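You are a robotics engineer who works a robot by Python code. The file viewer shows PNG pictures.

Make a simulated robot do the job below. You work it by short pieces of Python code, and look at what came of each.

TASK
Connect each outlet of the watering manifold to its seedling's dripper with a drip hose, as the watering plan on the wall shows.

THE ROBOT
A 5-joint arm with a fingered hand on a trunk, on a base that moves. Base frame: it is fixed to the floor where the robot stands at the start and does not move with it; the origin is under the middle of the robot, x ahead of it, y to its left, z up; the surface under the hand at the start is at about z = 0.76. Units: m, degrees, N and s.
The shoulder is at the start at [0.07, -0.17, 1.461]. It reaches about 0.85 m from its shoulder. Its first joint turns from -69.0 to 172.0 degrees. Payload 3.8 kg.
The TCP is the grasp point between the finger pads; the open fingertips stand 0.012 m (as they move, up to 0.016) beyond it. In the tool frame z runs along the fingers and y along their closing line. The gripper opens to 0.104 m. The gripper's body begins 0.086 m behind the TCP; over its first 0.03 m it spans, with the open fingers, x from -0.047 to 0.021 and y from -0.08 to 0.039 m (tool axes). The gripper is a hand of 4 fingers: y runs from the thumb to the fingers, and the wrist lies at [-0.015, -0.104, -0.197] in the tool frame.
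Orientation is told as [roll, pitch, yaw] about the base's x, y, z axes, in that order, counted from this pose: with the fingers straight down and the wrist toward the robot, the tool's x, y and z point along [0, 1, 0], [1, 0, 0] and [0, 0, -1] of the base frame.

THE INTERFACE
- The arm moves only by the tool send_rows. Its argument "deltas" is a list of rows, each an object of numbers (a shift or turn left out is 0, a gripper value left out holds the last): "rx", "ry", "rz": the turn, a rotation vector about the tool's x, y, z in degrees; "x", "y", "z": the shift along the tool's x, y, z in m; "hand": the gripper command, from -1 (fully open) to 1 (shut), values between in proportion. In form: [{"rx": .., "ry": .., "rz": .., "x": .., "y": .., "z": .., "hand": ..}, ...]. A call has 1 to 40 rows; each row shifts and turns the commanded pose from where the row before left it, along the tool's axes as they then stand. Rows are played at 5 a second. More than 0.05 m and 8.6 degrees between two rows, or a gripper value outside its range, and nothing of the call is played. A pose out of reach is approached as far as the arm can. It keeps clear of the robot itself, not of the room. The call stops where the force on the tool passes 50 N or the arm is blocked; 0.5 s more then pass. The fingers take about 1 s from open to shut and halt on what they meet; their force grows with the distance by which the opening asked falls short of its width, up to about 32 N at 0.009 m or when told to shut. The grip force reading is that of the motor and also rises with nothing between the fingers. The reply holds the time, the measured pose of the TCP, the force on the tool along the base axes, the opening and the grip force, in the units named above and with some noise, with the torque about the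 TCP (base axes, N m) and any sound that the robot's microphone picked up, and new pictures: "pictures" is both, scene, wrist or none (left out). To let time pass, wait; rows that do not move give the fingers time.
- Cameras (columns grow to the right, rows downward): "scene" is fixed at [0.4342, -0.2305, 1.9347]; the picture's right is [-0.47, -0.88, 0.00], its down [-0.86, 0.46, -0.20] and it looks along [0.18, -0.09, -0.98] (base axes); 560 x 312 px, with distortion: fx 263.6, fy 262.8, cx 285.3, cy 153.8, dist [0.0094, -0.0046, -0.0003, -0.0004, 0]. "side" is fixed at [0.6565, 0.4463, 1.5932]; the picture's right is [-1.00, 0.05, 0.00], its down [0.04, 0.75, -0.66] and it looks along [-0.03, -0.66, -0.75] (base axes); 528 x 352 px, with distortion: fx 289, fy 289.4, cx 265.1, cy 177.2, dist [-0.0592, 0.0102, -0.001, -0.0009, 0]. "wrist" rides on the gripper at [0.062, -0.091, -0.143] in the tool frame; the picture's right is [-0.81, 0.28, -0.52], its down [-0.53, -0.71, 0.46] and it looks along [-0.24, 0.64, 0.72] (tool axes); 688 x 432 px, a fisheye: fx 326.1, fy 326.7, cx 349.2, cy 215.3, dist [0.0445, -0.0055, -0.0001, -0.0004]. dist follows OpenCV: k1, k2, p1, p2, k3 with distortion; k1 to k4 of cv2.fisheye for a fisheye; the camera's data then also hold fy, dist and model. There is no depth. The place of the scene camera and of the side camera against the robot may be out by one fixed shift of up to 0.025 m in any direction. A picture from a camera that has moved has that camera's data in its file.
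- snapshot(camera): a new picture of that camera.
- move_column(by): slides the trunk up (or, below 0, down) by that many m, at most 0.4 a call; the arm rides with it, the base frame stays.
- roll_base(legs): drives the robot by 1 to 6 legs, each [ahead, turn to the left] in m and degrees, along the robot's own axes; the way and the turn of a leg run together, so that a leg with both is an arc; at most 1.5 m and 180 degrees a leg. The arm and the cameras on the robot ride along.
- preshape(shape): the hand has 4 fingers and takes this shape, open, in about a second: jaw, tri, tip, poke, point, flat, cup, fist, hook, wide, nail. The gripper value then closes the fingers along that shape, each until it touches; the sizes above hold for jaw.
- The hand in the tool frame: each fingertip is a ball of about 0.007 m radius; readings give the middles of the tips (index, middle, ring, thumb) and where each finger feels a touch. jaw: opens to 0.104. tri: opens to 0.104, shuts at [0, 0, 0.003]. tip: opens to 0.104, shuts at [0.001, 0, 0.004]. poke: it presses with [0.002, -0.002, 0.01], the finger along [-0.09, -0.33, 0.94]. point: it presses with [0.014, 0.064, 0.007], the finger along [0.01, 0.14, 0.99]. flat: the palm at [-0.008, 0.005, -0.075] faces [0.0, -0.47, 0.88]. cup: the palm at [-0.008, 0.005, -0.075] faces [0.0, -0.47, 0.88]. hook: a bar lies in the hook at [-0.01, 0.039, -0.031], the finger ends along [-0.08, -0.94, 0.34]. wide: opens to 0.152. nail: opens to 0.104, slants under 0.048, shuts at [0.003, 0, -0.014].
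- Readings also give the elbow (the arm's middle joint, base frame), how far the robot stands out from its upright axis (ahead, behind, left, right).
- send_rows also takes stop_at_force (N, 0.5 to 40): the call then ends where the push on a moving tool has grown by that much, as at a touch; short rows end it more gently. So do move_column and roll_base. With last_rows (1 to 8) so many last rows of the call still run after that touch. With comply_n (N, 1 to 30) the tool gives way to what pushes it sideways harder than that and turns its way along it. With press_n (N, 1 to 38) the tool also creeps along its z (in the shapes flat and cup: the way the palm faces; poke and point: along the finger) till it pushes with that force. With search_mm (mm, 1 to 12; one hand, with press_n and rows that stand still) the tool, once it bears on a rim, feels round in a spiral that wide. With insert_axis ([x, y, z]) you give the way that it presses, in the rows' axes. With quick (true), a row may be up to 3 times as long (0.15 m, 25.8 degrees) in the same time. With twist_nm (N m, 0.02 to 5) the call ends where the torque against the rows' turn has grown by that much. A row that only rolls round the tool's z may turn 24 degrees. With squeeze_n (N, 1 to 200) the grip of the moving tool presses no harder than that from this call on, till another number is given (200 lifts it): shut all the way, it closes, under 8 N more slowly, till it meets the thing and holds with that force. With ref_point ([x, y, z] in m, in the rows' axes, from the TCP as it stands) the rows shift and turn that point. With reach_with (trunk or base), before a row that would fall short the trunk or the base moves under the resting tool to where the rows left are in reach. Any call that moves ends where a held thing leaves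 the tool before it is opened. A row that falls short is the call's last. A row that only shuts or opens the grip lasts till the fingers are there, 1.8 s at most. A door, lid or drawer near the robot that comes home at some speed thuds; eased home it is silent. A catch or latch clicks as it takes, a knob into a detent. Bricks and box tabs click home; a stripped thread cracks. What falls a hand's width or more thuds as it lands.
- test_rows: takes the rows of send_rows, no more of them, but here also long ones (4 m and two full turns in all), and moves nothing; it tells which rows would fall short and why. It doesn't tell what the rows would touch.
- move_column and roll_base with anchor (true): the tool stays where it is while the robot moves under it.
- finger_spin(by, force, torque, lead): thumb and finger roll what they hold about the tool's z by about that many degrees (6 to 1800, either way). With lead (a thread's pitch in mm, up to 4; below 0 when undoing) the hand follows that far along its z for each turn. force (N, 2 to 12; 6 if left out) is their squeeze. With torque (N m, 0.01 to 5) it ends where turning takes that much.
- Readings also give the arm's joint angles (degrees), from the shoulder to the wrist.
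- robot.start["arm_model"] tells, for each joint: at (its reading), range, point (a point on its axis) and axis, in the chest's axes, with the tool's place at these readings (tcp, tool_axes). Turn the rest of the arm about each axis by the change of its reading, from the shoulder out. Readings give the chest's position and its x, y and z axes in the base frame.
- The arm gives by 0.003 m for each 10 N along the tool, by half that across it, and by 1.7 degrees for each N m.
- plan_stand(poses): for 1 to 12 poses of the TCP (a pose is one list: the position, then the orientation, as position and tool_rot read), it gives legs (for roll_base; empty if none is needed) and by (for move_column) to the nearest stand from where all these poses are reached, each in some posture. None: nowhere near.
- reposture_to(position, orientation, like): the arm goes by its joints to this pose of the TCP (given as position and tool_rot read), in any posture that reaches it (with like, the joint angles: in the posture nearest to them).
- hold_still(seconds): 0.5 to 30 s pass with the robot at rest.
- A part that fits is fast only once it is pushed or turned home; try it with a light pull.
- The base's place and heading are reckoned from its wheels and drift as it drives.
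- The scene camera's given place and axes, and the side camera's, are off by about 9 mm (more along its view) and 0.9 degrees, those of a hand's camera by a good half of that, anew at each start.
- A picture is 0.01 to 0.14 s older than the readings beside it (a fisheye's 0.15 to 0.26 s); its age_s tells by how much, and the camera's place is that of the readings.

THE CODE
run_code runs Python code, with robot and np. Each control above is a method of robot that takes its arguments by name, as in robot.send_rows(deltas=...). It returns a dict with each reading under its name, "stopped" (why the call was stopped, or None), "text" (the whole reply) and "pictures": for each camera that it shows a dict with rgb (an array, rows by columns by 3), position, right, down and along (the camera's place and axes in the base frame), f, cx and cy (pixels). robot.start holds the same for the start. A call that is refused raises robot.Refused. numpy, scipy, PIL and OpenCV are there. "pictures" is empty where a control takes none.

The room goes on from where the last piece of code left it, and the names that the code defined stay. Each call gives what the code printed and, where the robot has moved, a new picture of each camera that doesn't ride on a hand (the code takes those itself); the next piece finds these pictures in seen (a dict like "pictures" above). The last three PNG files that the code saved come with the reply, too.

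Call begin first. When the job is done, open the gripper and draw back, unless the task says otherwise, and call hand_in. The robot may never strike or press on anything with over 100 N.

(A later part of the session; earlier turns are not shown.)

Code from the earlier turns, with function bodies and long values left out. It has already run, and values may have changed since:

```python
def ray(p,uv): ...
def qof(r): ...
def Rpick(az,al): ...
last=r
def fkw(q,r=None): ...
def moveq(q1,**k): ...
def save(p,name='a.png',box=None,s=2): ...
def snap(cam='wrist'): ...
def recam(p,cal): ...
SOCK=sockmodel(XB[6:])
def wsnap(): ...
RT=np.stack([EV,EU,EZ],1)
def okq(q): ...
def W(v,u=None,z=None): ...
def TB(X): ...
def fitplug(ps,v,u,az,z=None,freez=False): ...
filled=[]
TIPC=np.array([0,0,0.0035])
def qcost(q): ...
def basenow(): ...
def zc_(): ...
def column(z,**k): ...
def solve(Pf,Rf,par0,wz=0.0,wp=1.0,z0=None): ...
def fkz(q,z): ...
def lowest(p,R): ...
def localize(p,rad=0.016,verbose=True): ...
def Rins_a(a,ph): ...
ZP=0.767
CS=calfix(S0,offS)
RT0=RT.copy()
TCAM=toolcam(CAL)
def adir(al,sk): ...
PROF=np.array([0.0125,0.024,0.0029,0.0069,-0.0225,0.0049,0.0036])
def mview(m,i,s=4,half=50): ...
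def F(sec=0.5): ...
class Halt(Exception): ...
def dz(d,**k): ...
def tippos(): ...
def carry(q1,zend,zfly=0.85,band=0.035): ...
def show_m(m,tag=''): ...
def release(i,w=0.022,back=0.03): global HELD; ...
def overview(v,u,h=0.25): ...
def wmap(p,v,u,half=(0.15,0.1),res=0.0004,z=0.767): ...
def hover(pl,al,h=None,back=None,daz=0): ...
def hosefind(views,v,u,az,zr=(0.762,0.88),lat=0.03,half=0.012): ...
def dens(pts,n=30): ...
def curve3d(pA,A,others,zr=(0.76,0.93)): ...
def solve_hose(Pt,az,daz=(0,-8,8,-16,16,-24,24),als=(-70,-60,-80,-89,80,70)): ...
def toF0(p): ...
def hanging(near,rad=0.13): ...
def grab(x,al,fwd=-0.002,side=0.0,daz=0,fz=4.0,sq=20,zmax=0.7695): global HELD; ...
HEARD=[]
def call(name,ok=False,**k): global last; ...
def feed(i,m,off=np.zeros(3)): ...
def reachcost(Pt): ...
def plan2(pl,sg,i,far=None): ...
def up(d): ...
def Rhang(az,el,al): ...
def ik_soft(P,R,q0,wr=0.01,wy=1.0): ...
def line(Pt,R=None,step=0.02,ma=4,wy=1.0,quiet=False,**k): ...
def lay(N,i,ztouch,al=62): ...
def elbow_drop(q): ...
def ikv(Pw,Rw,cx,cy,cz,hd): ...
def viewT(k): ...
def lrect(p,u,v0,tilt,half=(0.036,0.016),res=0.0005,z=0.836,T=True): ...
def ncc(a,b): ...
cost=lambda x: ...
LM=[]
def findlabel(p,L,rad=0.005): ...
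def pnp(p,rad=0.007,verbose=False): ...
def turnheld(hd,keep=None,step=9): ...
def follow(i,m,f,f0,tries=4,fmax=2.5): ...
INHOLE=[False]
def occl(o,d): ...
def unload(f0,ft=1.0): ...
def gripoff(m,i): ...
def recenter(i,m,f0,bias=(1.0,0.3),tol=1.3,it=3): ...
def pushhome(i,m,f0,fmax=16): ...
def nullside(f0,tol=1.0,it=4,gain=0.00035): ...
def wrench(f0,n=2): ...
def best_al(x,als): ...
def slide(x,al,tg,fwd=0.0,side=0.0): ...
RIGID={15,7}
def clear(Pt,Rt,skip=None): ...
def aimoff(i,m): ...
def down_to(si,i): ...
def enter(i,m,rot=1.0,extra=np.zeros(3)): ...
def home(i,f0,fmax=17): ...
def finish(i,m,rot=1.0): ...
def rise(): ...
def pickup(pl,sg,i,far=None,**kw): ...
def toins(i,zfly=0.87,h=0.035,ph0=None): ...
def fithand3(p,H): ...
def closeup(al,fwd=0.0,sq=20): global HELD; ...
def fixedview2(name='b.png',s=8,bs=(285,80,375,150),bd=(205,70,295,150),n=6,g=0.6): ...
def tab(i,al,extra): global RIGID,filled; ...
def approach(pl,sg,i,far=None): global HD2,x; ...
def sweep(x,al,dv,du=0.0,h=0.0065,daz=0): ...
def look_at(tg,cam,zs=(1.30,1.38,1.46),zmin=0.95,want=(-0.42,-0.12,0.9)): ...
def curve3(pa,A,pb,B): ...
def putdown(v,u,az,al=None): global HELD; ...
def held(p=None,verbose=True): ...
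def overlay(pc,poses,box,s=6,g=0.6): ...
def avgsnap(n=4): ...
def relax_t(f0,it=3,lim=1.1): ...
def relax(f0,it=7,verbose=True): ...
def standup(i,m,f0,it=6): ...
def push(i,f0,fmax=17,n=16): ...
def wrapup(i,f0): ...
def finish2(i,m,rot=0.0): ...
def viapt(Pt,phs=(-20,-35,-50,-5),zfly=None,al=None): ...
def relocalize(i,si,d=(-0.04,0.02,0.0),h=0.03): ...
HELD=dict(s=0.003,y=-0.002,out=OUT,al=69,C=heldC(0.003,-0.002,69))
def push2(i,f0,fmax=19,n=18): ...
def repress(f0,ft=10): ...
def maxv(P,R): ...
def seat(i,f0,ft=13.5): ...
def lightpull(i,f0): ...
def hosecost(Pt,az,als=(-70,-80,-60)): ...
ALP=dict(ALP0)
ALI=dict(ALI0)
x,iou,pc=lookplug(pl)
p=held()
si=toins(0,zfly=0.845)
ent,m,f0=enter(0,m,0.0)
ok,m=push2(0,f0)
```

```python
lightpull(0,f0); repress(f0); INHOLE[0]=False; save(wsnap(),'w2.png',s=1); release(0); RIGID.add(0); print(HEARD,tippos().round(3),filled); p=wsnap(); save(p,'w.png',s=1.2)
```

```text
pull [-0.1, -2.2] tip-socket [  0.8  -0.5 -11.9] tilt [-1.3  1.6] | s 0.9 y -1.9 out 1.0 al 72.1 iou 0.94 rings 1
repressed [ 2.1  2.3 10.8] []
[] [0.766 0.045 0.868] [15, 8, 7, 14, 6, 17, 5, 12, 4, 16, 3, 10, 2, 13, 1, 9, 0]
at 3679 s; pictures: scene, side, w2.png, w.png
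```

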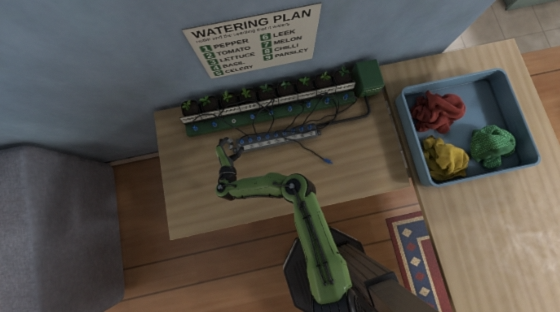

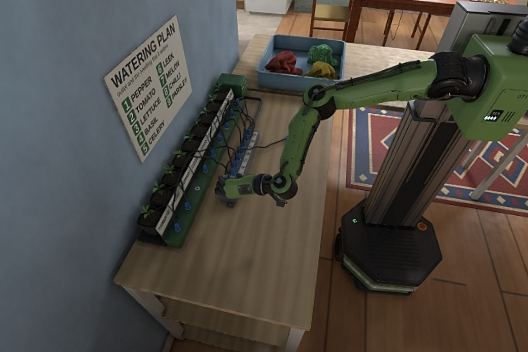

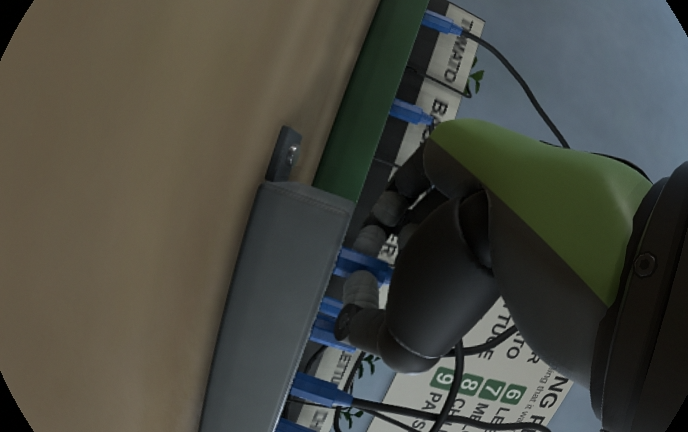

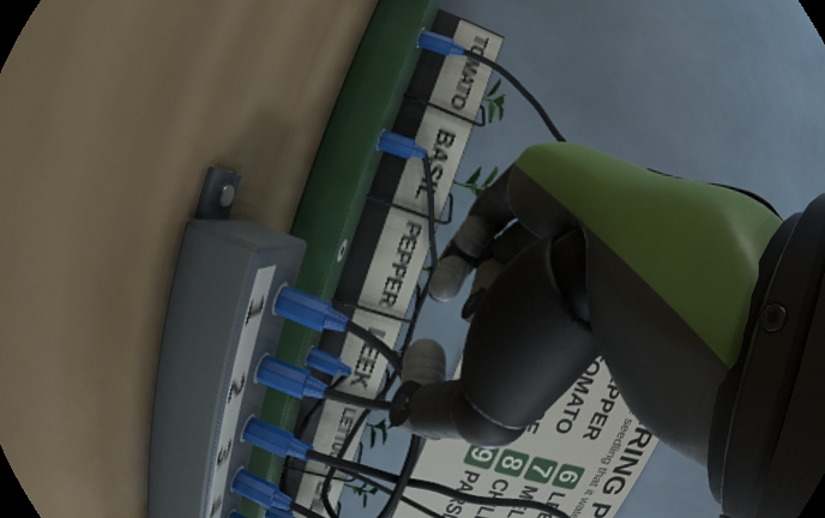

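```python
HEARD.clear(); t=tippos().copy()
line(t+[-0.06,0.02,0.0],step=0.008,ma=2,wy=0.3,stop_at_force=2.5); print(last['stopped'],last['contact_force'])
if not last['stopped']:
    t=tippos().copy(); line(t+[-0.05,0.0,0.04],step=0.01,ma=2,wy=0.3,stop_at_force=2.5); print(last['stopped'],last['contact_force'])
p=wsnap(); save(p,'w.png',s=1.3); print(HEARD)
```

```text
at [0.706 0.063 0.867] q [-25.  71.  90. -90.  39.] ang err 5
None [-0.6, 1.3, -0.1]
at [0.656 0.064 0.906] q [ -25.   73.  102. -105.   38.] ang err 4
None [-0.6, 0.1, 0.0]
[]
at 3685 s; pictures: scene, side, w.png
```

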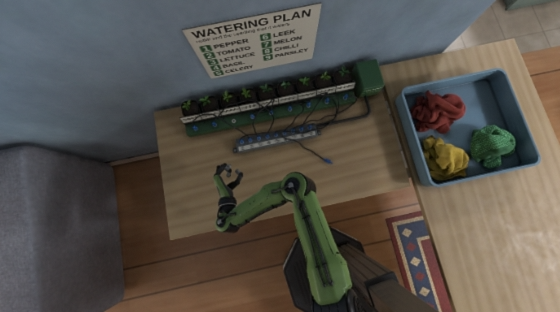

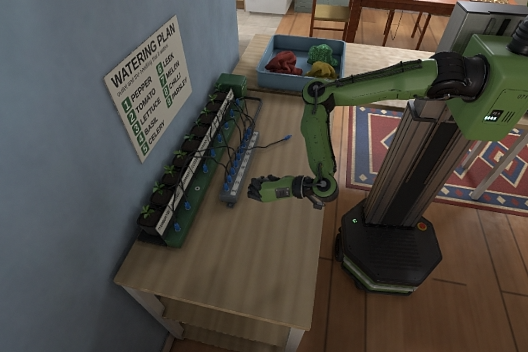

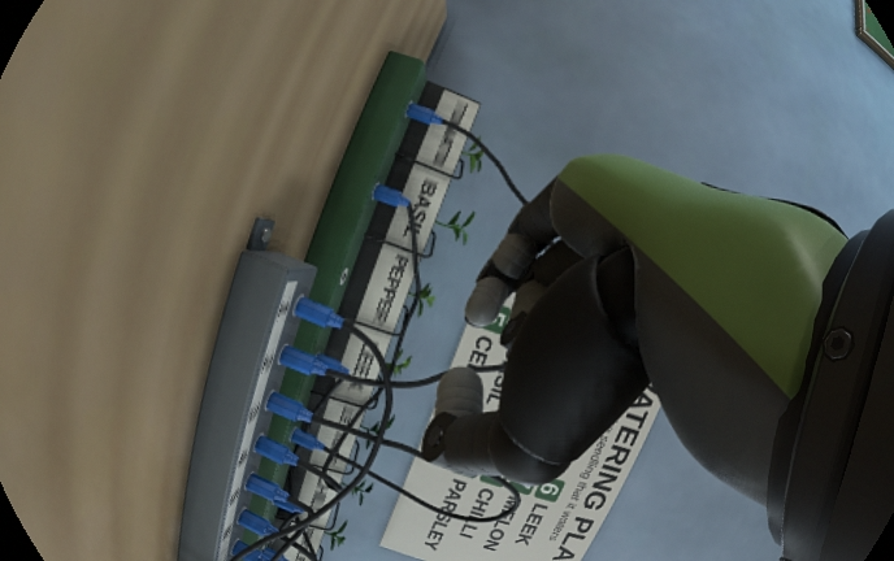

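```python
rise(); fixedview2('b.png',6,(180,80,350,180),(140,100,310,250),n=4)
pc=overview(0.63,-0.27,0.25); save(pc,'w.png',s=1.3); save(wmap(pc,0.65,-0.24,half=(0.2,0.14),res=0.0004),'a.png',s=1); print(tippos(),basenow())
```

```text
loc: no rings
[ 0.6103 -0.2125  0.9357] [ 0.033  -0.2684 96.4751]
at 3694 s; pictures: scene, side, w.png, a.png
```

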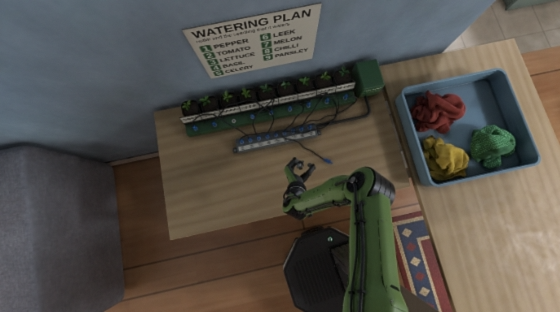

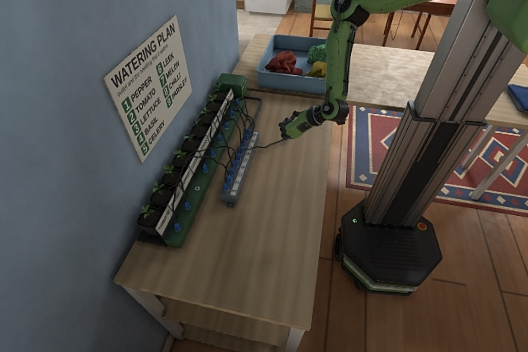

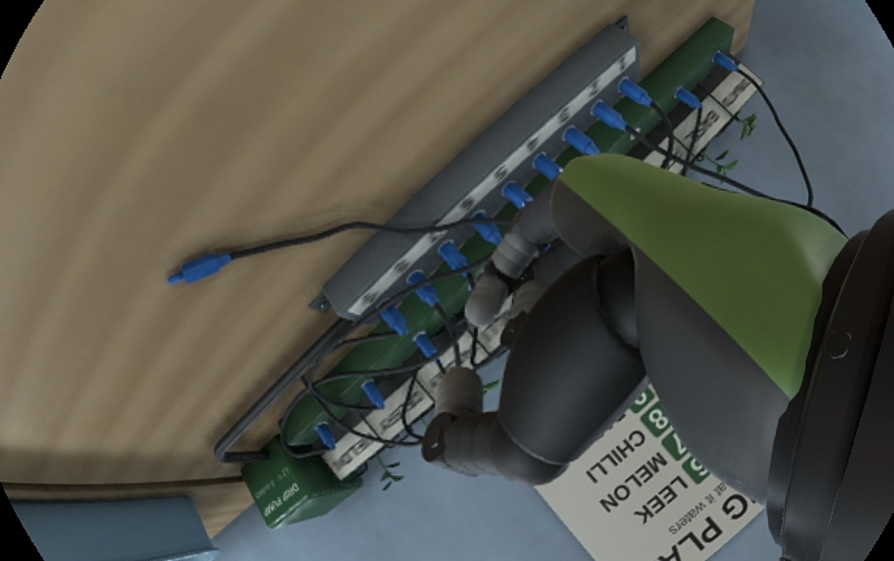

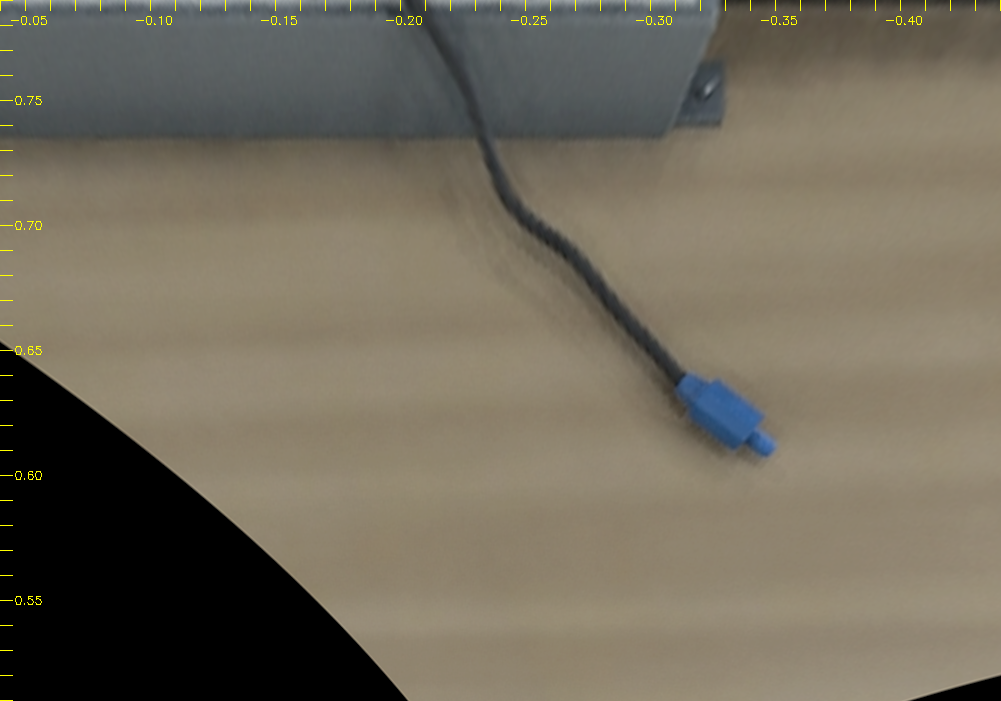

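```python
x,e=fitplug([pc],0.624,-0.330,-126); print(x,e); pl=x.copy()
ALP[-1]=(-45,-43,-48); ALI[-1]=-45
print(ALP,ALI,RIGID)
for sg in (-1,1):
    try: print(sg,plan2(pl,sg,11))
    except Exception as ex: print(sg,ex)
```

```text
[   0.6242   -0.3296 -128.0037    0.767     0.    ] 0.054166436349025966
{1: (63, 66, 61), -1: (-45, -43, -48)} {1: 68, -1: -45} {0, 1, 2, 3, 4, 5, 6, 7, 15}
clear [(-50, 7), (-40, 7), (-30, 7), (-20, 5), (-10, 4), (0, -3), (10, -8), (20, -12), (30, -15), (40, -18), (50, -20)] min 0.02 0.35 same 1.9 two 0.38
stand 0.02 0.18 32 cost 0.66 1.07
second heading 53.0
-1 ((np.int64(3), np.int64(16), np.int64(24)), np.float64(53.0))
clear [(-50, -23), (-40, -18), (-30, -12), (-20, -5), (-10, 1), (0, 5), (10, 10), (20, 6), (30, 0), (40, -1), (50, -3)] min inf 0.04 same inf two inf
1 no stand
at 3694 s; pictures: none, as the robot has not moved
```

View b.png

```text
The path b.png is not an absolute path, it should start with `/`. Maybe you meant /b.png?
```

```python
import os; print(os.getcwd()); print(len(LM))
fixedview2('b.png',6,(180,80,350,180),(140,100,310,250),n=4)
```

```text
/workdir/runs/start0
18
at 3694 s; pictures: none, as the robot has not moved
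```

View /workdir/runs/start0/b.png

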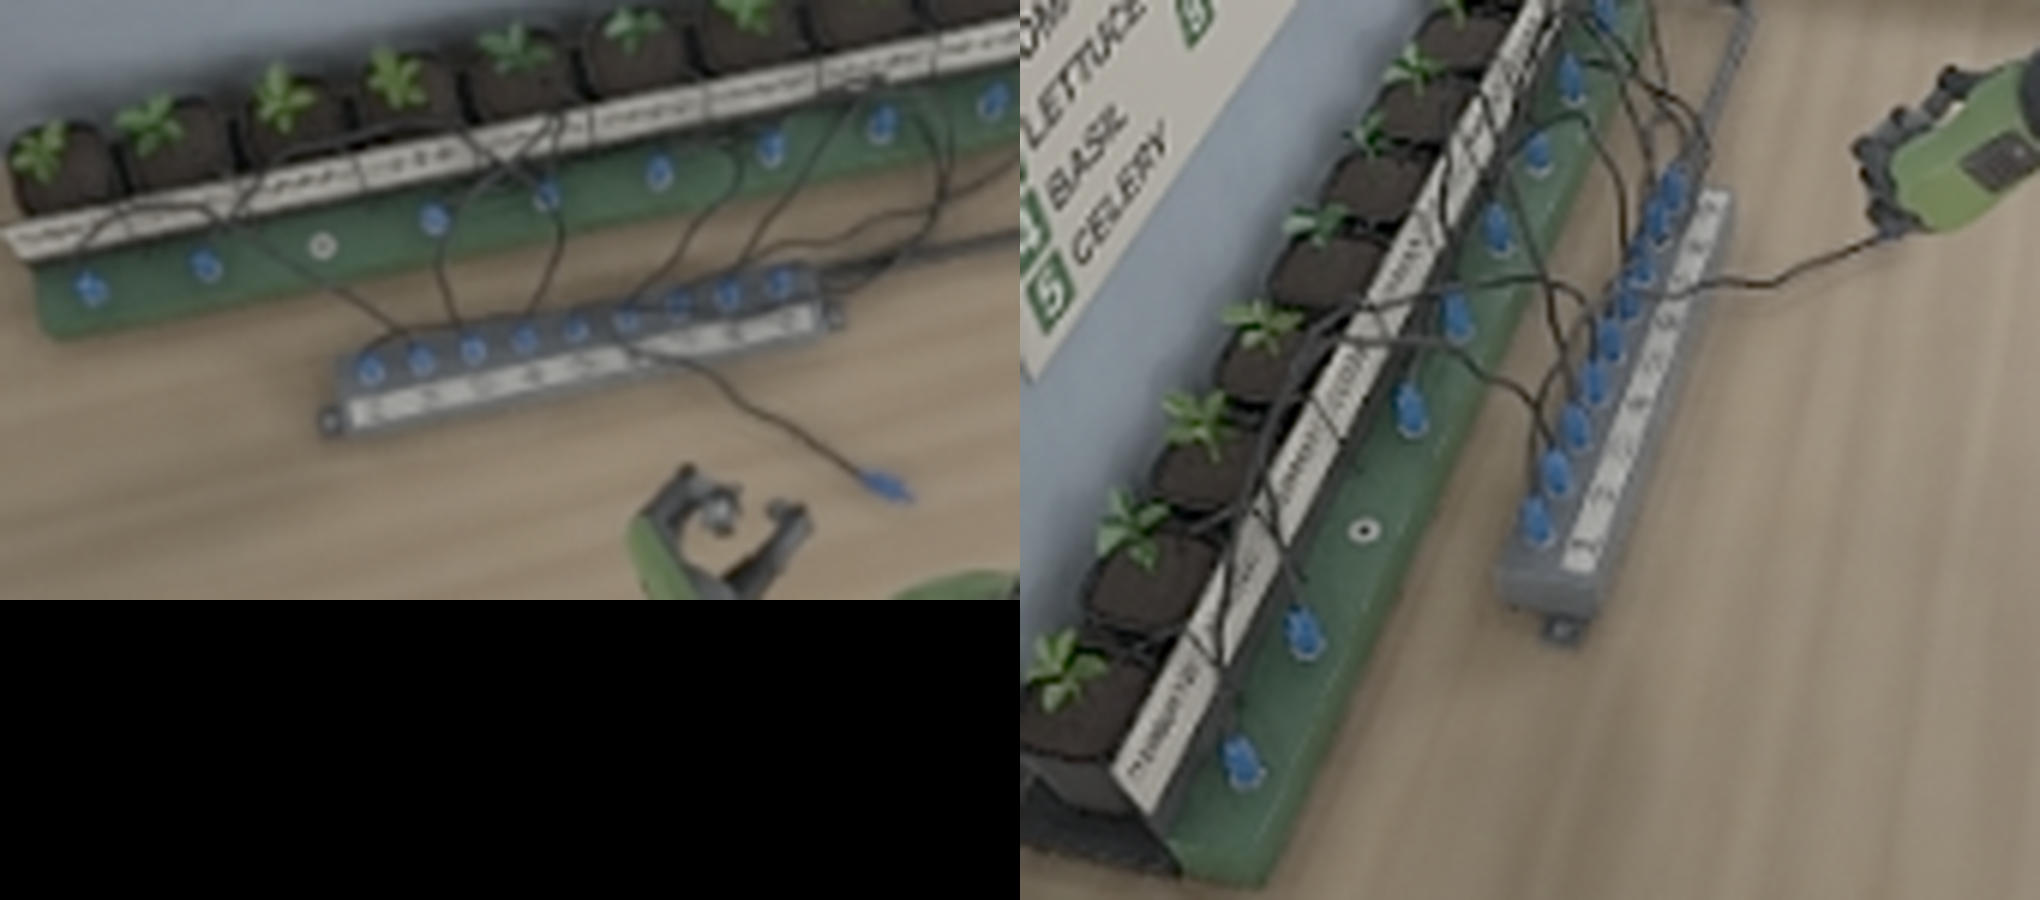

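```python
HEARD.clear(); approach(pl,-1,11); print(tippos(),basenow(),HEARD)
```

```text
clear [(-50, 7), (-40, 7), (-30, 7), (-20, 5), (-10, 4), (0, -3), (10, -8), (20, -12), (30, -15), (40, -18), (50, -20)] min 0.02 0.35 same 1.9 two 0.38
stand 0.02 0.18 32 cost 0.66 1.07
second heading 53.0
base [ 0.0211  0.1888 31.3751]
loc: no rings
plug [   0.6264   -0.3206 -128.0835] iou 0.92 rings 0
[ 0.6351 -0.3146  0.876 ] [ 0.0211  0.1888 31.3751] []
at 3715 s; pictures: scene, side, w.png, a.png
```

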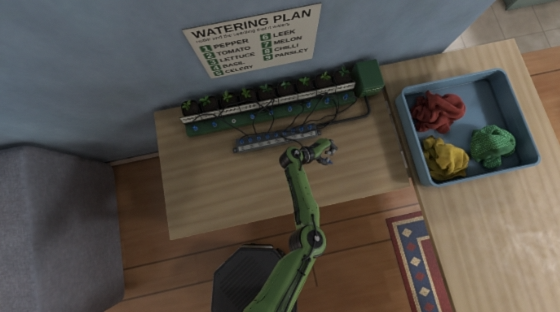

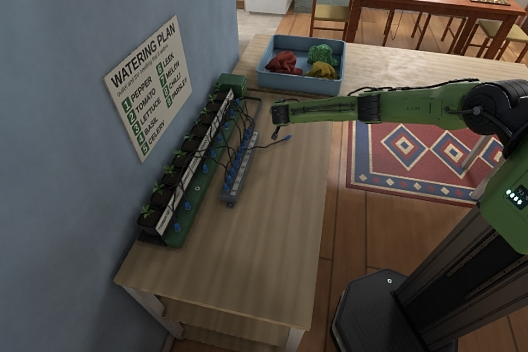

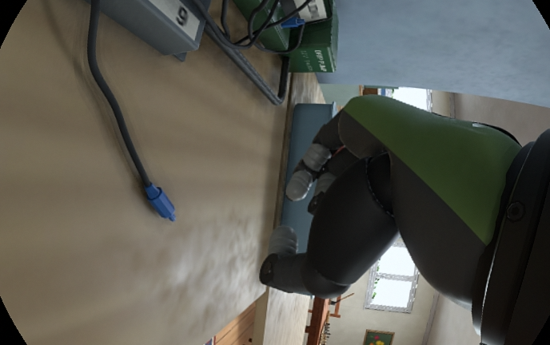

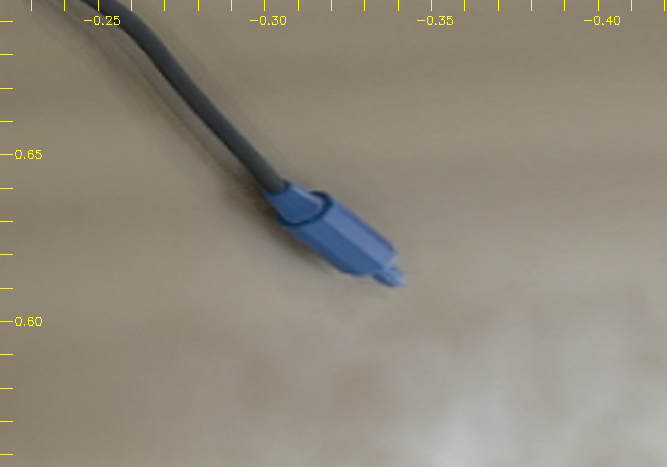

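```python
c=W(x[0],x[1],ZP+0.002); s=solve(lambda R:c-R@TIPC,lambda a_:Rpick(x[2],a_),-45); print({k_:np.round(s[k_],3) for k_ in ('c','q','z','par')}); print('clear',clear(TB(s['P']),RT.T@s['R']),'maxv',maxv(s['P'],s['R']),'cam',TB(s['P']+s['R']@TCAM['position']).round(3),'wrist',TB(s['P']+s['R']@np.array([-0.015,-0.104,-0.197])).round(3),last['opening'] if 'opening' in last else None)
```

```text
{'c': np.float64(0.117), 'q': array([  4.811,  54.227,  49.609, -70.425,  40.974]), 'z': np.float64(1.212), 'par': np.float64(-46.0)}
clear (np.float64(0.0011491329545334555), np.float64(0.05500000000000001)) maxv 0.686 cam [ 0.635 -0.168  0.818] wrist [ 0.615 -0.166  0.913] None
at 3715 s; pictures: none, as the robot has not moved
```

```python
print(last['width']); grab(x,-45,fwd=0,sq=20,zmax=0.770); print(HEARD,last['width'],F())
```

```text
0.0218
al -46.0 err (array([ 0.7, -1.4, -0.9]), array([ 0. , -0.4, -0.4])) tip z 0.7681 F [-0.6 -0.8  5.6] touch [[0.0061, 0.0142, -0.0063], None, None, [0.009, -0.014, -0.0075]]
tips [0.0043, 0.0111, -0.0129] [0.0037, -0.0131, -0.0148] touch [[0.0025, 0.006, -0.0122], None, None, [0.0012, -0.0077, -0.0118]]
held s 1.4 y -1.3 out 1.6 al -43.5 iou 0.93
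[] 0.0088 [-0.2   0.51 -0.14]
at 3734 s; pictures: scene, side, a.png
```

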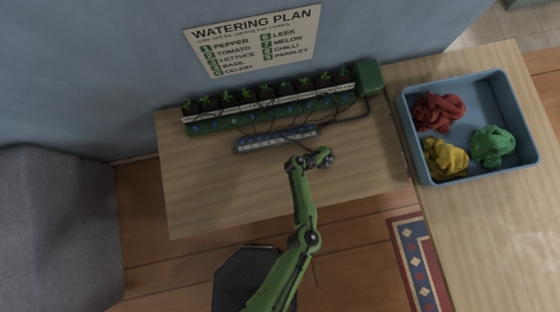

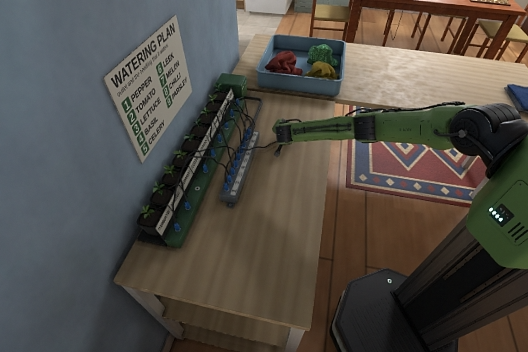

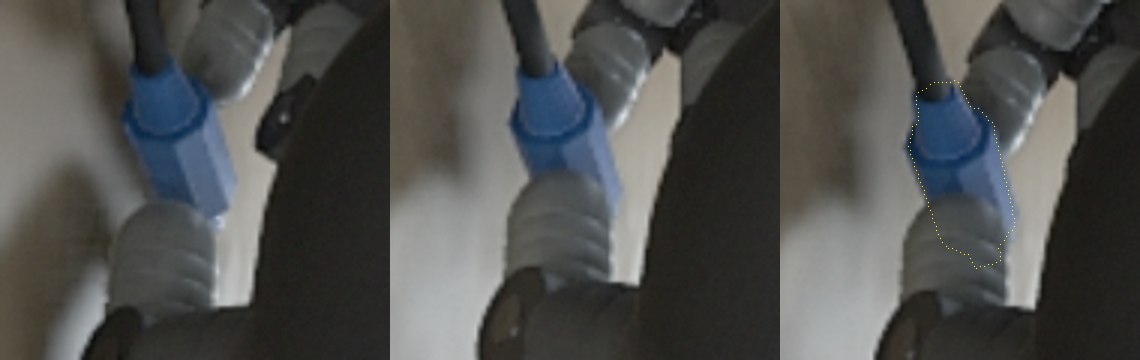

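```python
HEARD.clear(); dz(0.06,stop_at_force=4); print(last['stopped'],F()); p=held(); save(p,'w.png',s=1)
a=adir(HELD['al'],0); pt=HELD['C']+a*PROF[1]; b=basenow(); Z=np.arange(0.98,1.47,0.004)
for hd in (41,45,49,53,57,61,65):
    row=[]
    for ph in np.arange(-54,-8,1.5):
        R=Rins_a(a,ph); P=SOCK[11]+[0,0,0.0]-R@pt
        q,e,ok=ikv(TB(P),RT.T@R,b[0],b[1],Z,hd); ok=ok&okq(q); c=np.where(ok,qcost(q)+(e/0.4)**2,np.inf); k=c.argmin()
        row.append((c[k],ph,Z[k],q[k].round()))
    r=min(row,key=lambda r:r[0]); print(hd,np.round(r[0],2),r[1],r[2].round(3),r[3],[ (float(r_[1]),round(float(r_[0]),1)) for r_ in row if r_[0]<2])
for ph in (-50,-40,-30,-20):
    R=Rins_a(a,ph); P=SOCK[11]+[0,0,-0.012]-R@pt; print(ph,np.round(clear(TB(P),RT.T@R,11),4),'cam',TB(P+R@TCAM['position']).round(3),'wrist',TB(P+R@np.array([-0.015,-0.104,-0.197])).round(3))
```

```text
None [ 0.13 -0.18  0.03]
held s 1.3 y -1.3 out 1.7 al -44.1 iou 0.93
41 0.0 -21.0 1.16 [ 24.  47.  59. -52. 113.] [(-25.5, 0.1), (-24.0, 0.0), (-22.5, 0.0), (-21.0, 0.0), (-19.5, 0.0), (-18.0, 0.1), (-16.5, 0.0), (-15.0, 0.1), (-13.5, 0.7), (-12.0, 1.9)]
45 0.0 -25.5 1.164 [ 19.  51.  59. -55. 122.] [(-33.0, 0.1), (-31.5, 0.1), (-30.0, 0.1), (-28.5, 0.0), (-27.0, 0.0), (-25.5, 0.0), (-24.0, 0.0), (-22.5, 0.1), (-21.0, 0.2), (-19.5, 0.0), (-18.0, 0.0), (-16.5, 0.2), (-15.0, 0.7), (-13.5, 1.6)]
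49 0.0 -37.5 1.124 [ 18.  56.  62. -70. 131.] [(-42.0, 0.1), (-40.5, 0.1), (-39.0, 0.2), (-37.5, 0.0), (-36.0, 0.0), (-34.5, 0.0), (-33.0, 0.2), (-31.5, 0.0), (-30.0, 0.1), (-28.5, 0.3), (-27.0, 0.2), (-25.5, 0.2), (-24.0, 0.1), (-22.5, 0.1), (-21.0, 0.2), (-19.5, 0.3), (-18.0, 0.5), (-16.5, 0.9), (-15.0, 1.7)]
53 0.0 -48.0 1.104 [ 19.  59.  60. -79. 138.] [(-51.0, 0.3), (-49.5, 0.1), (-48.0, 0.0), (-46.5, 0.0), (-45.0, 0.0), (-43.5, 0.0), (-42.0, 0.3), (-40.5, 0.0), (-39.0, 0.0), (-37.5, 0.0), (-36.0, 0.0), (-34.5, 0.1), (-33.0, 0.4), (-31.5, 0.0), (-30.0, 0.2), (-28.5, 0.0), (-27.0, 0.3), (-25.5, 0.1), (-24.0, 0.4), (-22.5, 0.4), (-21.0, 0.6), (-19.5, 0.9), (-18.0, 1.4)]
57 0.19 -49.5 1.164 [ 15.  58.  50. -71. 145.] [(-54.0, 0.4), (-52.5, 0.4), (-51.0, 0.5), (-49.5, 0.2), (-48.0, 0.2), (-46.5, 0.3), (-45.0, 0.3), (-43.5, 0.2), (-42.0, 0.6), (-40.5, 0.2), (-39.0, 0.7), (-37.5, 0.2), (-36.0, 0.3), (-34.5, 0.7), (-33.0, 0.8), (-31.5, 0.6), (-30.0, 0.6), (-28.5, 0.7), (-27.0, 0.8), (-25.5, 1.0), (-24.0, 1.2), (-22.5, 1.5), (-21.0, 1.9)]
61 1.45 -49.5 1.208 [ 12.  57.  39. -63. 149.] [(-51.0, 1.7), (-49.5, 1.4), (-46.5, 1.5), (-43.5, 2.0), (-42.0, 1.7), (-40.5, 1.6), (-39.0, 1.6), (-37.5, 1.7), (-36.0, 1.8), (-34.5, 2.0)]
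65 42.94 -46.5 1.236 [  7.  58.  32. -54. 154.] []
-50 [0.0063 0.007 ] cam [0.844 0.13  0.937] wrist [0.749 0.151 0.929]
-40 [0.0066 0.0015] cam [0.829 0.121 0.937] wrist [0.732 0.125 0.929]
-30 [ 0.0074 -0.0068] cam [0.816 0.11  0.937] wrist [0.72  0.098 0.929]
-20 [ 0.0058 -0.0171] cam [0.805 0.097 0.937] wrist [0.713 0.068 0.929]
at 3739 s; pictures: scene, side, w.png
```

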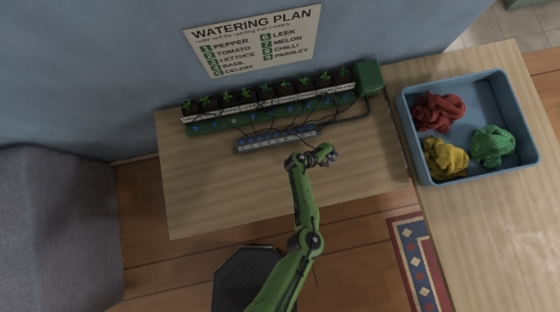

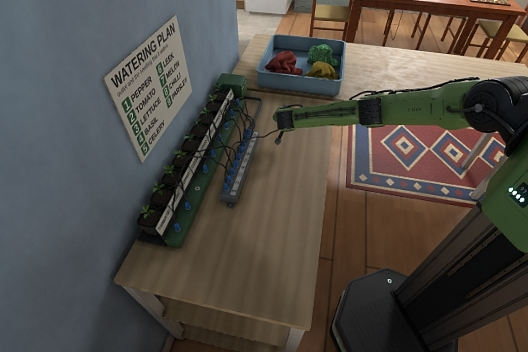

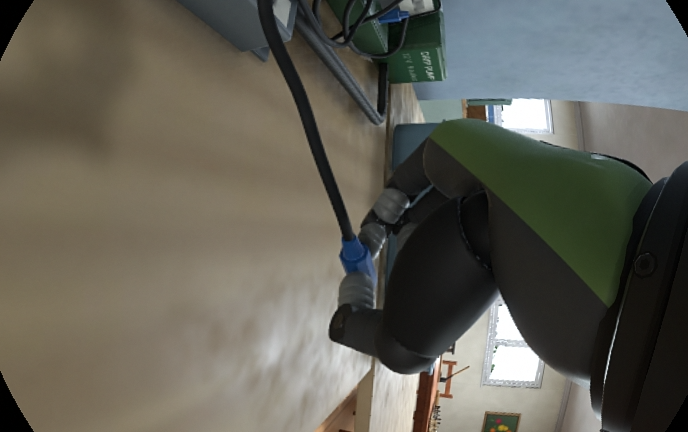

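```python
s=viapt((0.62,-0.13,0.87),phs=(-55,-45,-62)); p=held(); save(p,'w.png',s=1); print(HEARD)
```

```text
{'c': np.float64(642.471), 'q': array([-24.255,  53.607, 101.073, -78.22 , 159.936]), 'z': np.float64(1.288), 'par': np.float64(-47.0)} 1.278
Traceback (most recent call last):
  File "code263", line 1, in <module>
    s=viapt((0.62,-0.13,0.87),phs=(-55,-45,-62)); p=held(); save(p,'w.png',s=1); print(HEARD)
  File "code190", line 5, in viapt
    if not s['c']<4: raise Halt('via not reachable')
                     ^^^^^^^^^^^^^^^^^^^^^^^^^^^^^^^
Halt: via not reachable
at 3739 s; pictures: none, as the robot has not moved
```

```python
def scanph(Pt,hd,al=None):
    a=adir(HELD['al'] if al is None else al,0); b=basenow(); out=[]
    for ph in np.arange(-90,50,1.0):
        R=Rins_a(a,ph); P=W(*Pt)-R@TIPC
        q,e,ok=ikv(TB(P),RT.T@R,b[0],b[1],Z,hd); ok=ok&okq(q); c=np.where(ok,qcost(q)+(e/0.6)**2,np.inf); k=c.argmin()
        if c[k]<2: out.append((ph,c[k],Z[k],q[k]))
    return out
for hd,Pt in [(31.4,(0.62,-0.13,0.87)),(31.4,(0.64,-0.2,0.87)),(31.4,(0.66,-0.05,0.87)),(31.4,(0.66,0.05,0.87)),(51,(0.70,0.12,0.87)),(51,(0.76,0.12,0.87)),(51,(0.82,0.09,0.86)),(51,(0.886,0.042,0.85))]:
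    o=scanph(Pt,hd); print(hd,Pt,[(o_[0],o_[2].round(2),o_[3].round()) for o_ in (o[:1]+o[-1:])])
```

```text
31.4 (0.62, -0.13, 0.87) [(np.float64(4.0), np.float64(1.47), array([ -8.,  38.,  36.,  17., 107.])), (np.float64(44.0), np.float64(1.26), array([-39.,  74.,  61.,  40., 124.]))]
31.4 (0.64, -0.2, 0.87) [(np.float64(-2.0), np.float64(1.42), array([-11.,  46.,  37.,  14., 118.])), (np.float64(42.0), np.float64(1.21), array([-37.,  77.,  45.,  54., 129.]))]
31.4 (0.66, -0.05, 0.87) [(np.float64(-42.0), np.float64(1.18), array([-10.,  56., 113., -94., 147.])), (np.float64(41.0), np.float64(1.24), array([-37.,  79.,  76.,  22., 131.]))]
31.4 (0.66, 0.05, 0.87) [(np.float64(-23.0), np.float64(1.14), array([ -3.,  50., 123., -93., 128.])), (np.float64(11.0), np.float64(1.44), array([-5., 31., 63., -9., 96.]))]
51 (0.7, 0.12, 0.87) [(np.float64(23.0), np.float64(1.47), array([ -5.,  37.,  38.,  13., 105.])), (np.float64(49.0), np.float64(1.3), array([-34.,  66.,  69.,  19., 126.]))]
51 (0.76, 0.12, 0.87) [(np.float64(-37.0), np.float64(1.2), array([ -3.,  55.,  96., -93., 150.])), (np.float64(49.0), np.float64(1.23), array([-35.,  78.,  65.,  23., 137.]))]
51 (0.82, 0.09, 0.86) [(np.float64(-47.0), np.float64(1.13), array([ 13.,  56.,  82., -96., 142.])), (np.float64(3.0), np.float64(1.36), array([  2.,  46.,  43., -12., 119.]))]
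51 (0.886, 0.042, 0.85) [(np.float64(-48.0), np.float64(1.05), array([ 28.,  60.,  66., -88., 129.])), (np.float64(-16.0), np.float64(1.29), array([ 15.,  50.,  36., -27., 123.]))]
at 3739 s; pictures: none, as the robot has not moved
```

```python
for Pt in [(0.886,0.042,0.855),(0.85,0.07,0.855),(0.82,0.09,0.855),(0.79,0.11,0.855),(0.76,0.12,0.86),(0.73,0.13,0.86),(0.70,0.13,0.87)]:
    o=scanph(Pt,51); print(Pt,[(int(o_[0]),round(float(o_[1]),1),float(o_[2].round(2))) for o_ in o if o_[0]<-15][::3], o[0][3].round() if o else None)
```

```text
(0.886, 0.042, 0.855) [(-48, 1.3, 1.05), (-45, 0.0, 1.11), (-42, 0.0, 1.15), (-39, 0.1, 1.17), (-36, 0.1, 1.19), (-33, 0.0, 1.21), (-30, 0.0, 1.23), (-27, 0.1, 1.24), (-24, 0.0, 1.26), (-21, 0.3, 1.27), (-18, 0.7, 1.28)] [ 29.  61.  66. -89. 128.]
(0.85, 0.07, 0.855) [(-49, 1.6, 1.08), (-46, 0.5, 1.13), (-43, 0.1, 1.16), (-40, 0.1, 1.18), (-37, 0.0, 1.2), (-34, 0.0, 1.21), (-31, 0.0, 1.22), (-28, 0.1, 1.24), (-25, 0.0, 1.25), (-22, 0.0, 1.26), (-19, 0.1, 1.27), (-16, 0.0, 1.28)] [ 20.  59.  76. -95. 136.]
(0.82, 0.09, 0.855) [(-47, 1.9, 1.12), (-44, 0.9, 1.15), (-41, 0.4, 1.17), (-38, 0.3, 1.19), (-35, 0.1, 1.2), (-32, 0.2, 1.22), (-29, 0.1, 1.23), (-26, 0.2, 1.24), (-23, 0.1, 1.25), (-20, 0.0, 1.26), (-17, 0.0, 1.26)] [ 13.  57.  83. -96. 142.]
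(0.79, 0.11, 0.855) [(-42, 1.9, 1.16), (-39, 1.0, 1.18), (-36, 0.6, 1.19), (-33, 0.3, 1.2), (-30, 0.4, 1.22), (-27, 0.3, 1.22), (-24, 0.4, 1.23), (-21, 0.3, 1.24), (-18, 0.2, 1.25)] [  5.  55.  90. -95. 146.]
(0.76, 0.12, 0.86) [(-36, 1.7, 1.2), (-33, 1.2, 1.2), (-30, 0.8, 1.22), (-27, 0.7, 1.22), (-24, 0.7, 1.23), (-21, 1.0, 1.24), (-18, 0.8, 1.24)] [ -4.  55.  96. -91. 150.]
(0.73, 0.13, 0.86) [(-31, 1.9, 1.2), (-28, 1.5, 1.21), (-25, 1.3, 1.22), (-22, 1.5, 1.23), (-19, 1.5, 1.23), (-16, 1.6, 1.24)] [-11.  56. 103. -90. 153.]
(0.7, 0.13, 0.87) [] [ -5.  36.  40.  11. 105.]
at 3739 s; pictures: none, as the robot has not moved
```

```python
o=scanph((0.73,0.13,0.86),51); q0_=[o_ for o_ in o if o_[0]==-27][0]; print(q0_)
qa=qof(last); qb=q0_[3]; mx=0
for t in np.linspace(0,1,7):
    P_,R_=fkw(qa+(qb-qa)*t); mv=maxv(P_,R_); mx=max(mx,mv); print(TB(P_+R_@TIPC).round(3),mv,round(lowest(P_,R_),3))
assert mx<0.75
carry(qb,q0_[2]+0.015,zfly=0.835,band=0.03); print(tippos().round(3),F().round(1),HEARD); p=held(); save(p,'w.png',s=1)
```

```text
(np.float64(-27.0), np.float64(1.4049444087450735), np.float64(1.2160000000000002), array([-13.9815,  57.15  , 102.6794, -84.9929, 153.1039]))
[ 0.626 -0.321  0.837] 0.685 0.829
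[ 0.649 -0.29   0.846] 0.7 0.836
[ 0.667 -0.255  0.857] 0.708 0.843
[ 0.678 -0.218  0.871] 0.708 0.856
[ 0.683 -0.18   0.886] 0.701 0.873
[ 0.68  -0.143  0.904] 0.692 0.894
[ 0.669 -0.107  0.922] 0.677 0.908
[ 0.67  -0.107  0.875] [-0.  -0.1 -0.3] []
held s 1.2 y -1.3 out 2.2 al -43.2 iou 0.92
at 3750 s; pictures: scene, side, w.png
```

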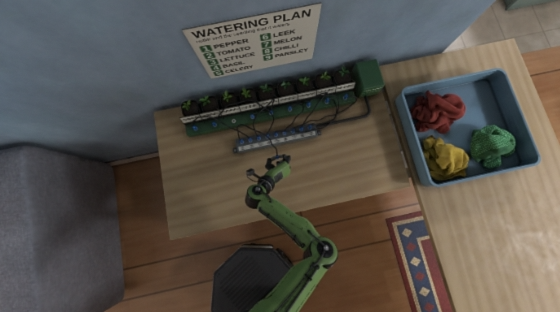

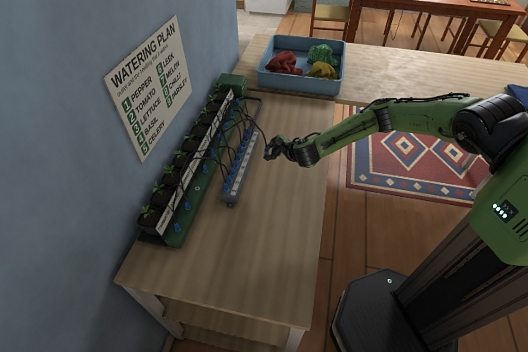

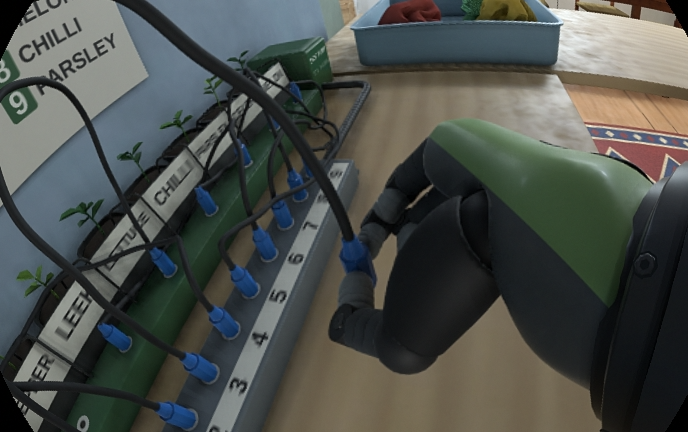

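```python
call('roll_base',legs=[[0,10.0]],stop_at_force=6); print(last['stopped'],basenow(),tippos().round(3),F().round(1),HEARD); p=held(); save(p,'w.png',s=1); localize(p); pnp(p,verbose=True); print(tippos().round(3))
```

```text
None [ 0.022   0.1882 41.5751] [0.712 0.011 0.875] [-0.1 -0.1 -0.2] []
held s 1.2 y -1.3 out 2.2 al -44.6 iou 0.94
loc [11] shift [-0.22  1.77  0.38] res mm 0.0
pnp [11, 'L9', 'L10'] [-0.88  0.13  0.55 -0.04 -0.01  0.09] res 0.35
[0.711 0.003 0.874]
at 3753 s; pictures: scene, side, w.png
```

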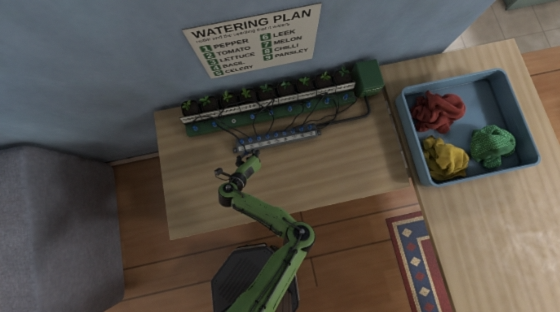

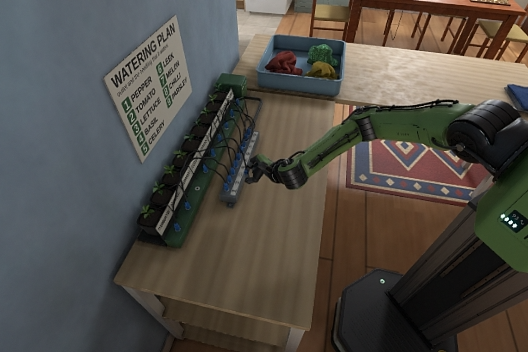

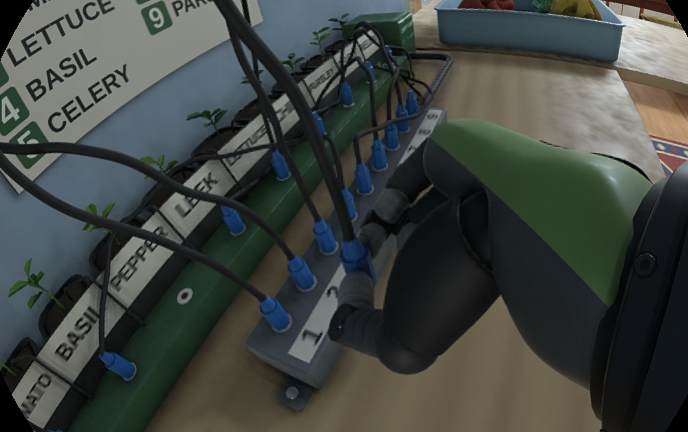

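```python
call('roll_base',legs=[[0,float(51-basenow()[2])]],stop_at_force=6); print(last['stopped'],basenow(),tippos().round(3),F().round(1),HEARD); p=held(); save(p,'w.png',s=1); localize(p); pnp(p,verbose=True); print(tippos().round(3))
fixedview2('b.png',6,(180,90,290,190),(140,120,270,240),n=4)
```

```text
None [ 0.0255  0.1803 50.9916] [0.732 0.128 0.874] [ 0.3 -0.6  0. ] []
held s 1.3 y -1.3 out 2.4 al -42.2 iou 0.92
loc [11] shift [-0.5   0.19 -0.  ] res mm 0.0
pnp [11, 'L12', 'L12'] [-0.3  -0.26  0.   -0.02  0.01  0.11] res 0.09
[0.733 0.128 0.874]
at 3756 s; pictures: scene, side, w.png, b.png
```

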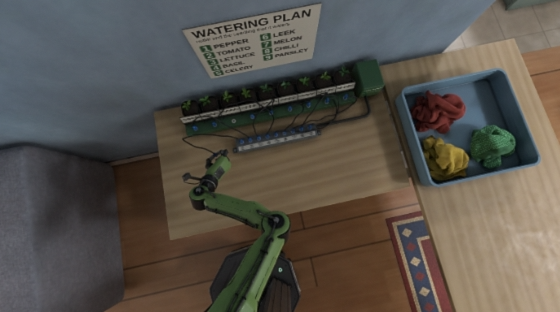

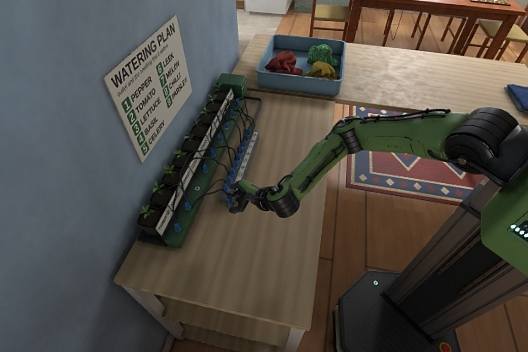

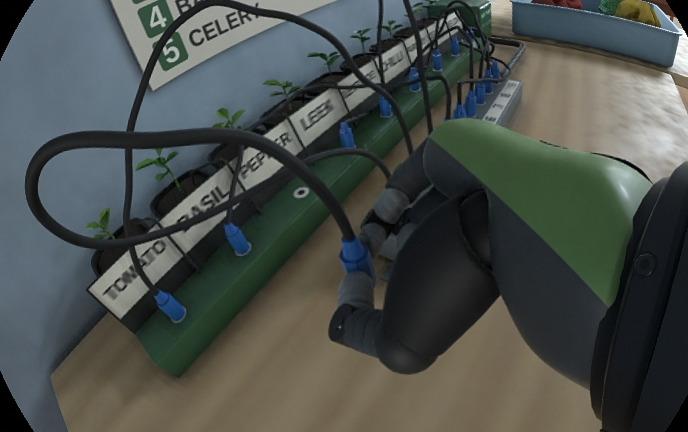

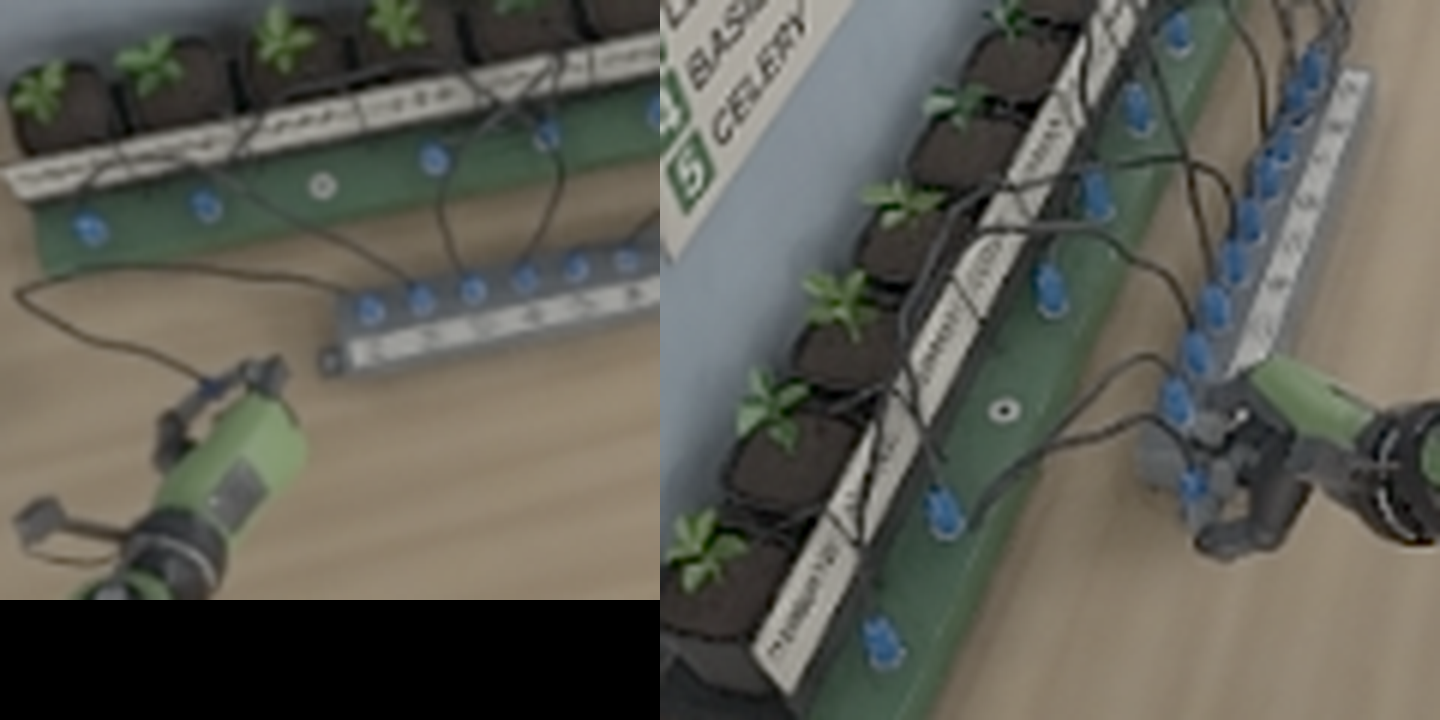

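```python
ps=recam(snap('scene'),CS); pw=pnp(p)[0]
def dense(c,n=200):
    c=np.array(c,float); s=np.r_[0,np.cumsum(np.linalg.norm(np.diff(c,axis=0),axis=1))]; t=np.linspace(0,s[-1],n); return np.c_[np.interp(t,s,c[:,0]),np.interp(t,s,c[:,1])]
def curve3(cs,cw):
    uv=(np.array(cs)+.5)/6-.5+[180,90]; o1=ps['position']@RT0; D1=ray(ps,uv)@RT0; o2=TB(pw['position']); D2=ray(pw,dense(cw))@RT
    for d in D1:
        best=None
        for e in D2:
            t=np.linalg.lstsq(np.c_[d,-e],o2-o1,rcond=None)[0]; a,b=o1+t[0]*d,o2+t[1]*e; r=np.linalg.norm(a-b)
            if t[1]>0.02 and (best is None or r<best[0]): best=(r,(a+b)/2)
        print(best[1].round(3),round(best[0]*1e3,1))
print('lower'); curve3([(355,295),(300,280),(230,272),(150,266),(80,275),(20,293)],[(390,180),(370,158),(340,151),(300,163),(260,188),(200,213),(150,235),(100,243),(55,230),(33,190)])
print('upper'); curve3([(20,293),(60,325),(130,345),(170,360)],[(33,190),(33,170),(60,143),(130,140),(200,135),(260,138),(300,165),(335,205),(348,235)])
print('tomato'); curve3([(410,280),(340,245),(280,215),(220,180),(170,160),(120,155),(85,180)],[(412,150),(395,105),(350,60),(310,20),(250,8),(200,10),(160,50),(137,110),(128,170),(128,230),(155,290)])
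```

```text
lower
[0.786 0.027 0.84 ] 0.4
[0.793 0.057 0.879] 0.3
[0.804 0.1   0.891] 0.4
[0.818 0.15  0.898] 0.3
[0.815 0.191 0.916] 0.2
[0.794 0.213 0.968] 0.0
upper
[0.791 0.21  0.976] 0.1
[0.764 0.188 0.981] 0.2
[0.749 0.154 0.961] 0.2
[0.74  0.136 0.94 ] 0.2
tomato
[ 0.786 -0.013  0.849] 0.1
[0.797 0.02  0.924] 0.4
[0.809 0.047 0.969] 0.4
[0.833 0.077 0.988] 0.5
[0.852 0.104 0.989] 0.2
[0.875 0.142 0.956] 0.3
[0.884 0.182 0.904] 0.2
at 3756 s; pictures: none, as the robot has not moved
```

```python
def goway(Pt,ph,**k):
    a=adir(HELD['al'],0); s=solve(lambda R:W(*Pt)-R@TIPC,lambda p_:Rins_a(a,p_),ph,wp=0.15); print({k_:np.round(s[k_],3) for k_ in ('c','q','z','par')},round(zc_(),3))
    if not s['c']<4: raise Halt('way not reachable')
    return s
def glide(s,step=0.012,fs=3):
    """joints and trunk in small alternating steps so that the tips go about straight"""
    q0=qof(last); z0=zc_(); t0=tippos().copy(); P1,R1=fkz(s['q'],s['z']); t1=TB(P1+R1@TIPC); n=int(max(1,np.ceil(abs(s['z']-z0)/step)))
    for t in np.linspace(0,1,n+1)[1:]:
        zt=z0+(s['z']-z0)*t
        if zt>zc_(): column(zt,stop_at_force=fs)
        if last['stopped']: raise Halt('glide stop '+str(last['stopped']))
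        moveq(q0+(s['q']-q0)*t,stop_at_force=fs)
        if last['stopped']: raise Halt('glide stop '+str(last['stopped']))
        if zt<zc_(): column(zt,stop_at_force=fs)
        if last['stopped']: raise Halt('glide stop '+str(last['stopped']))
    print('at',tippos().round(3),F().round(1),HEARD)
s=goway((0.78,0.10,0.925),-30); glide(s,0.03); p=held(); save(p,'w.png',s=1)
```

```text
{'c': np.float64(0.307), 'q': array([ -6.79 ,  54.299,  88.512, -77.253, 146.633]), 'z': np.float64(1.304), 'par': np.float64(-30.0)} 1.23
at [0.776 0.104 0.923] [ 0.4 -0.2  0. ] []
held s 1.6 y -1.3 out 2.6 al -43.2 iou 0.93
at 3767 s; pictures: scene, side, w.png
```

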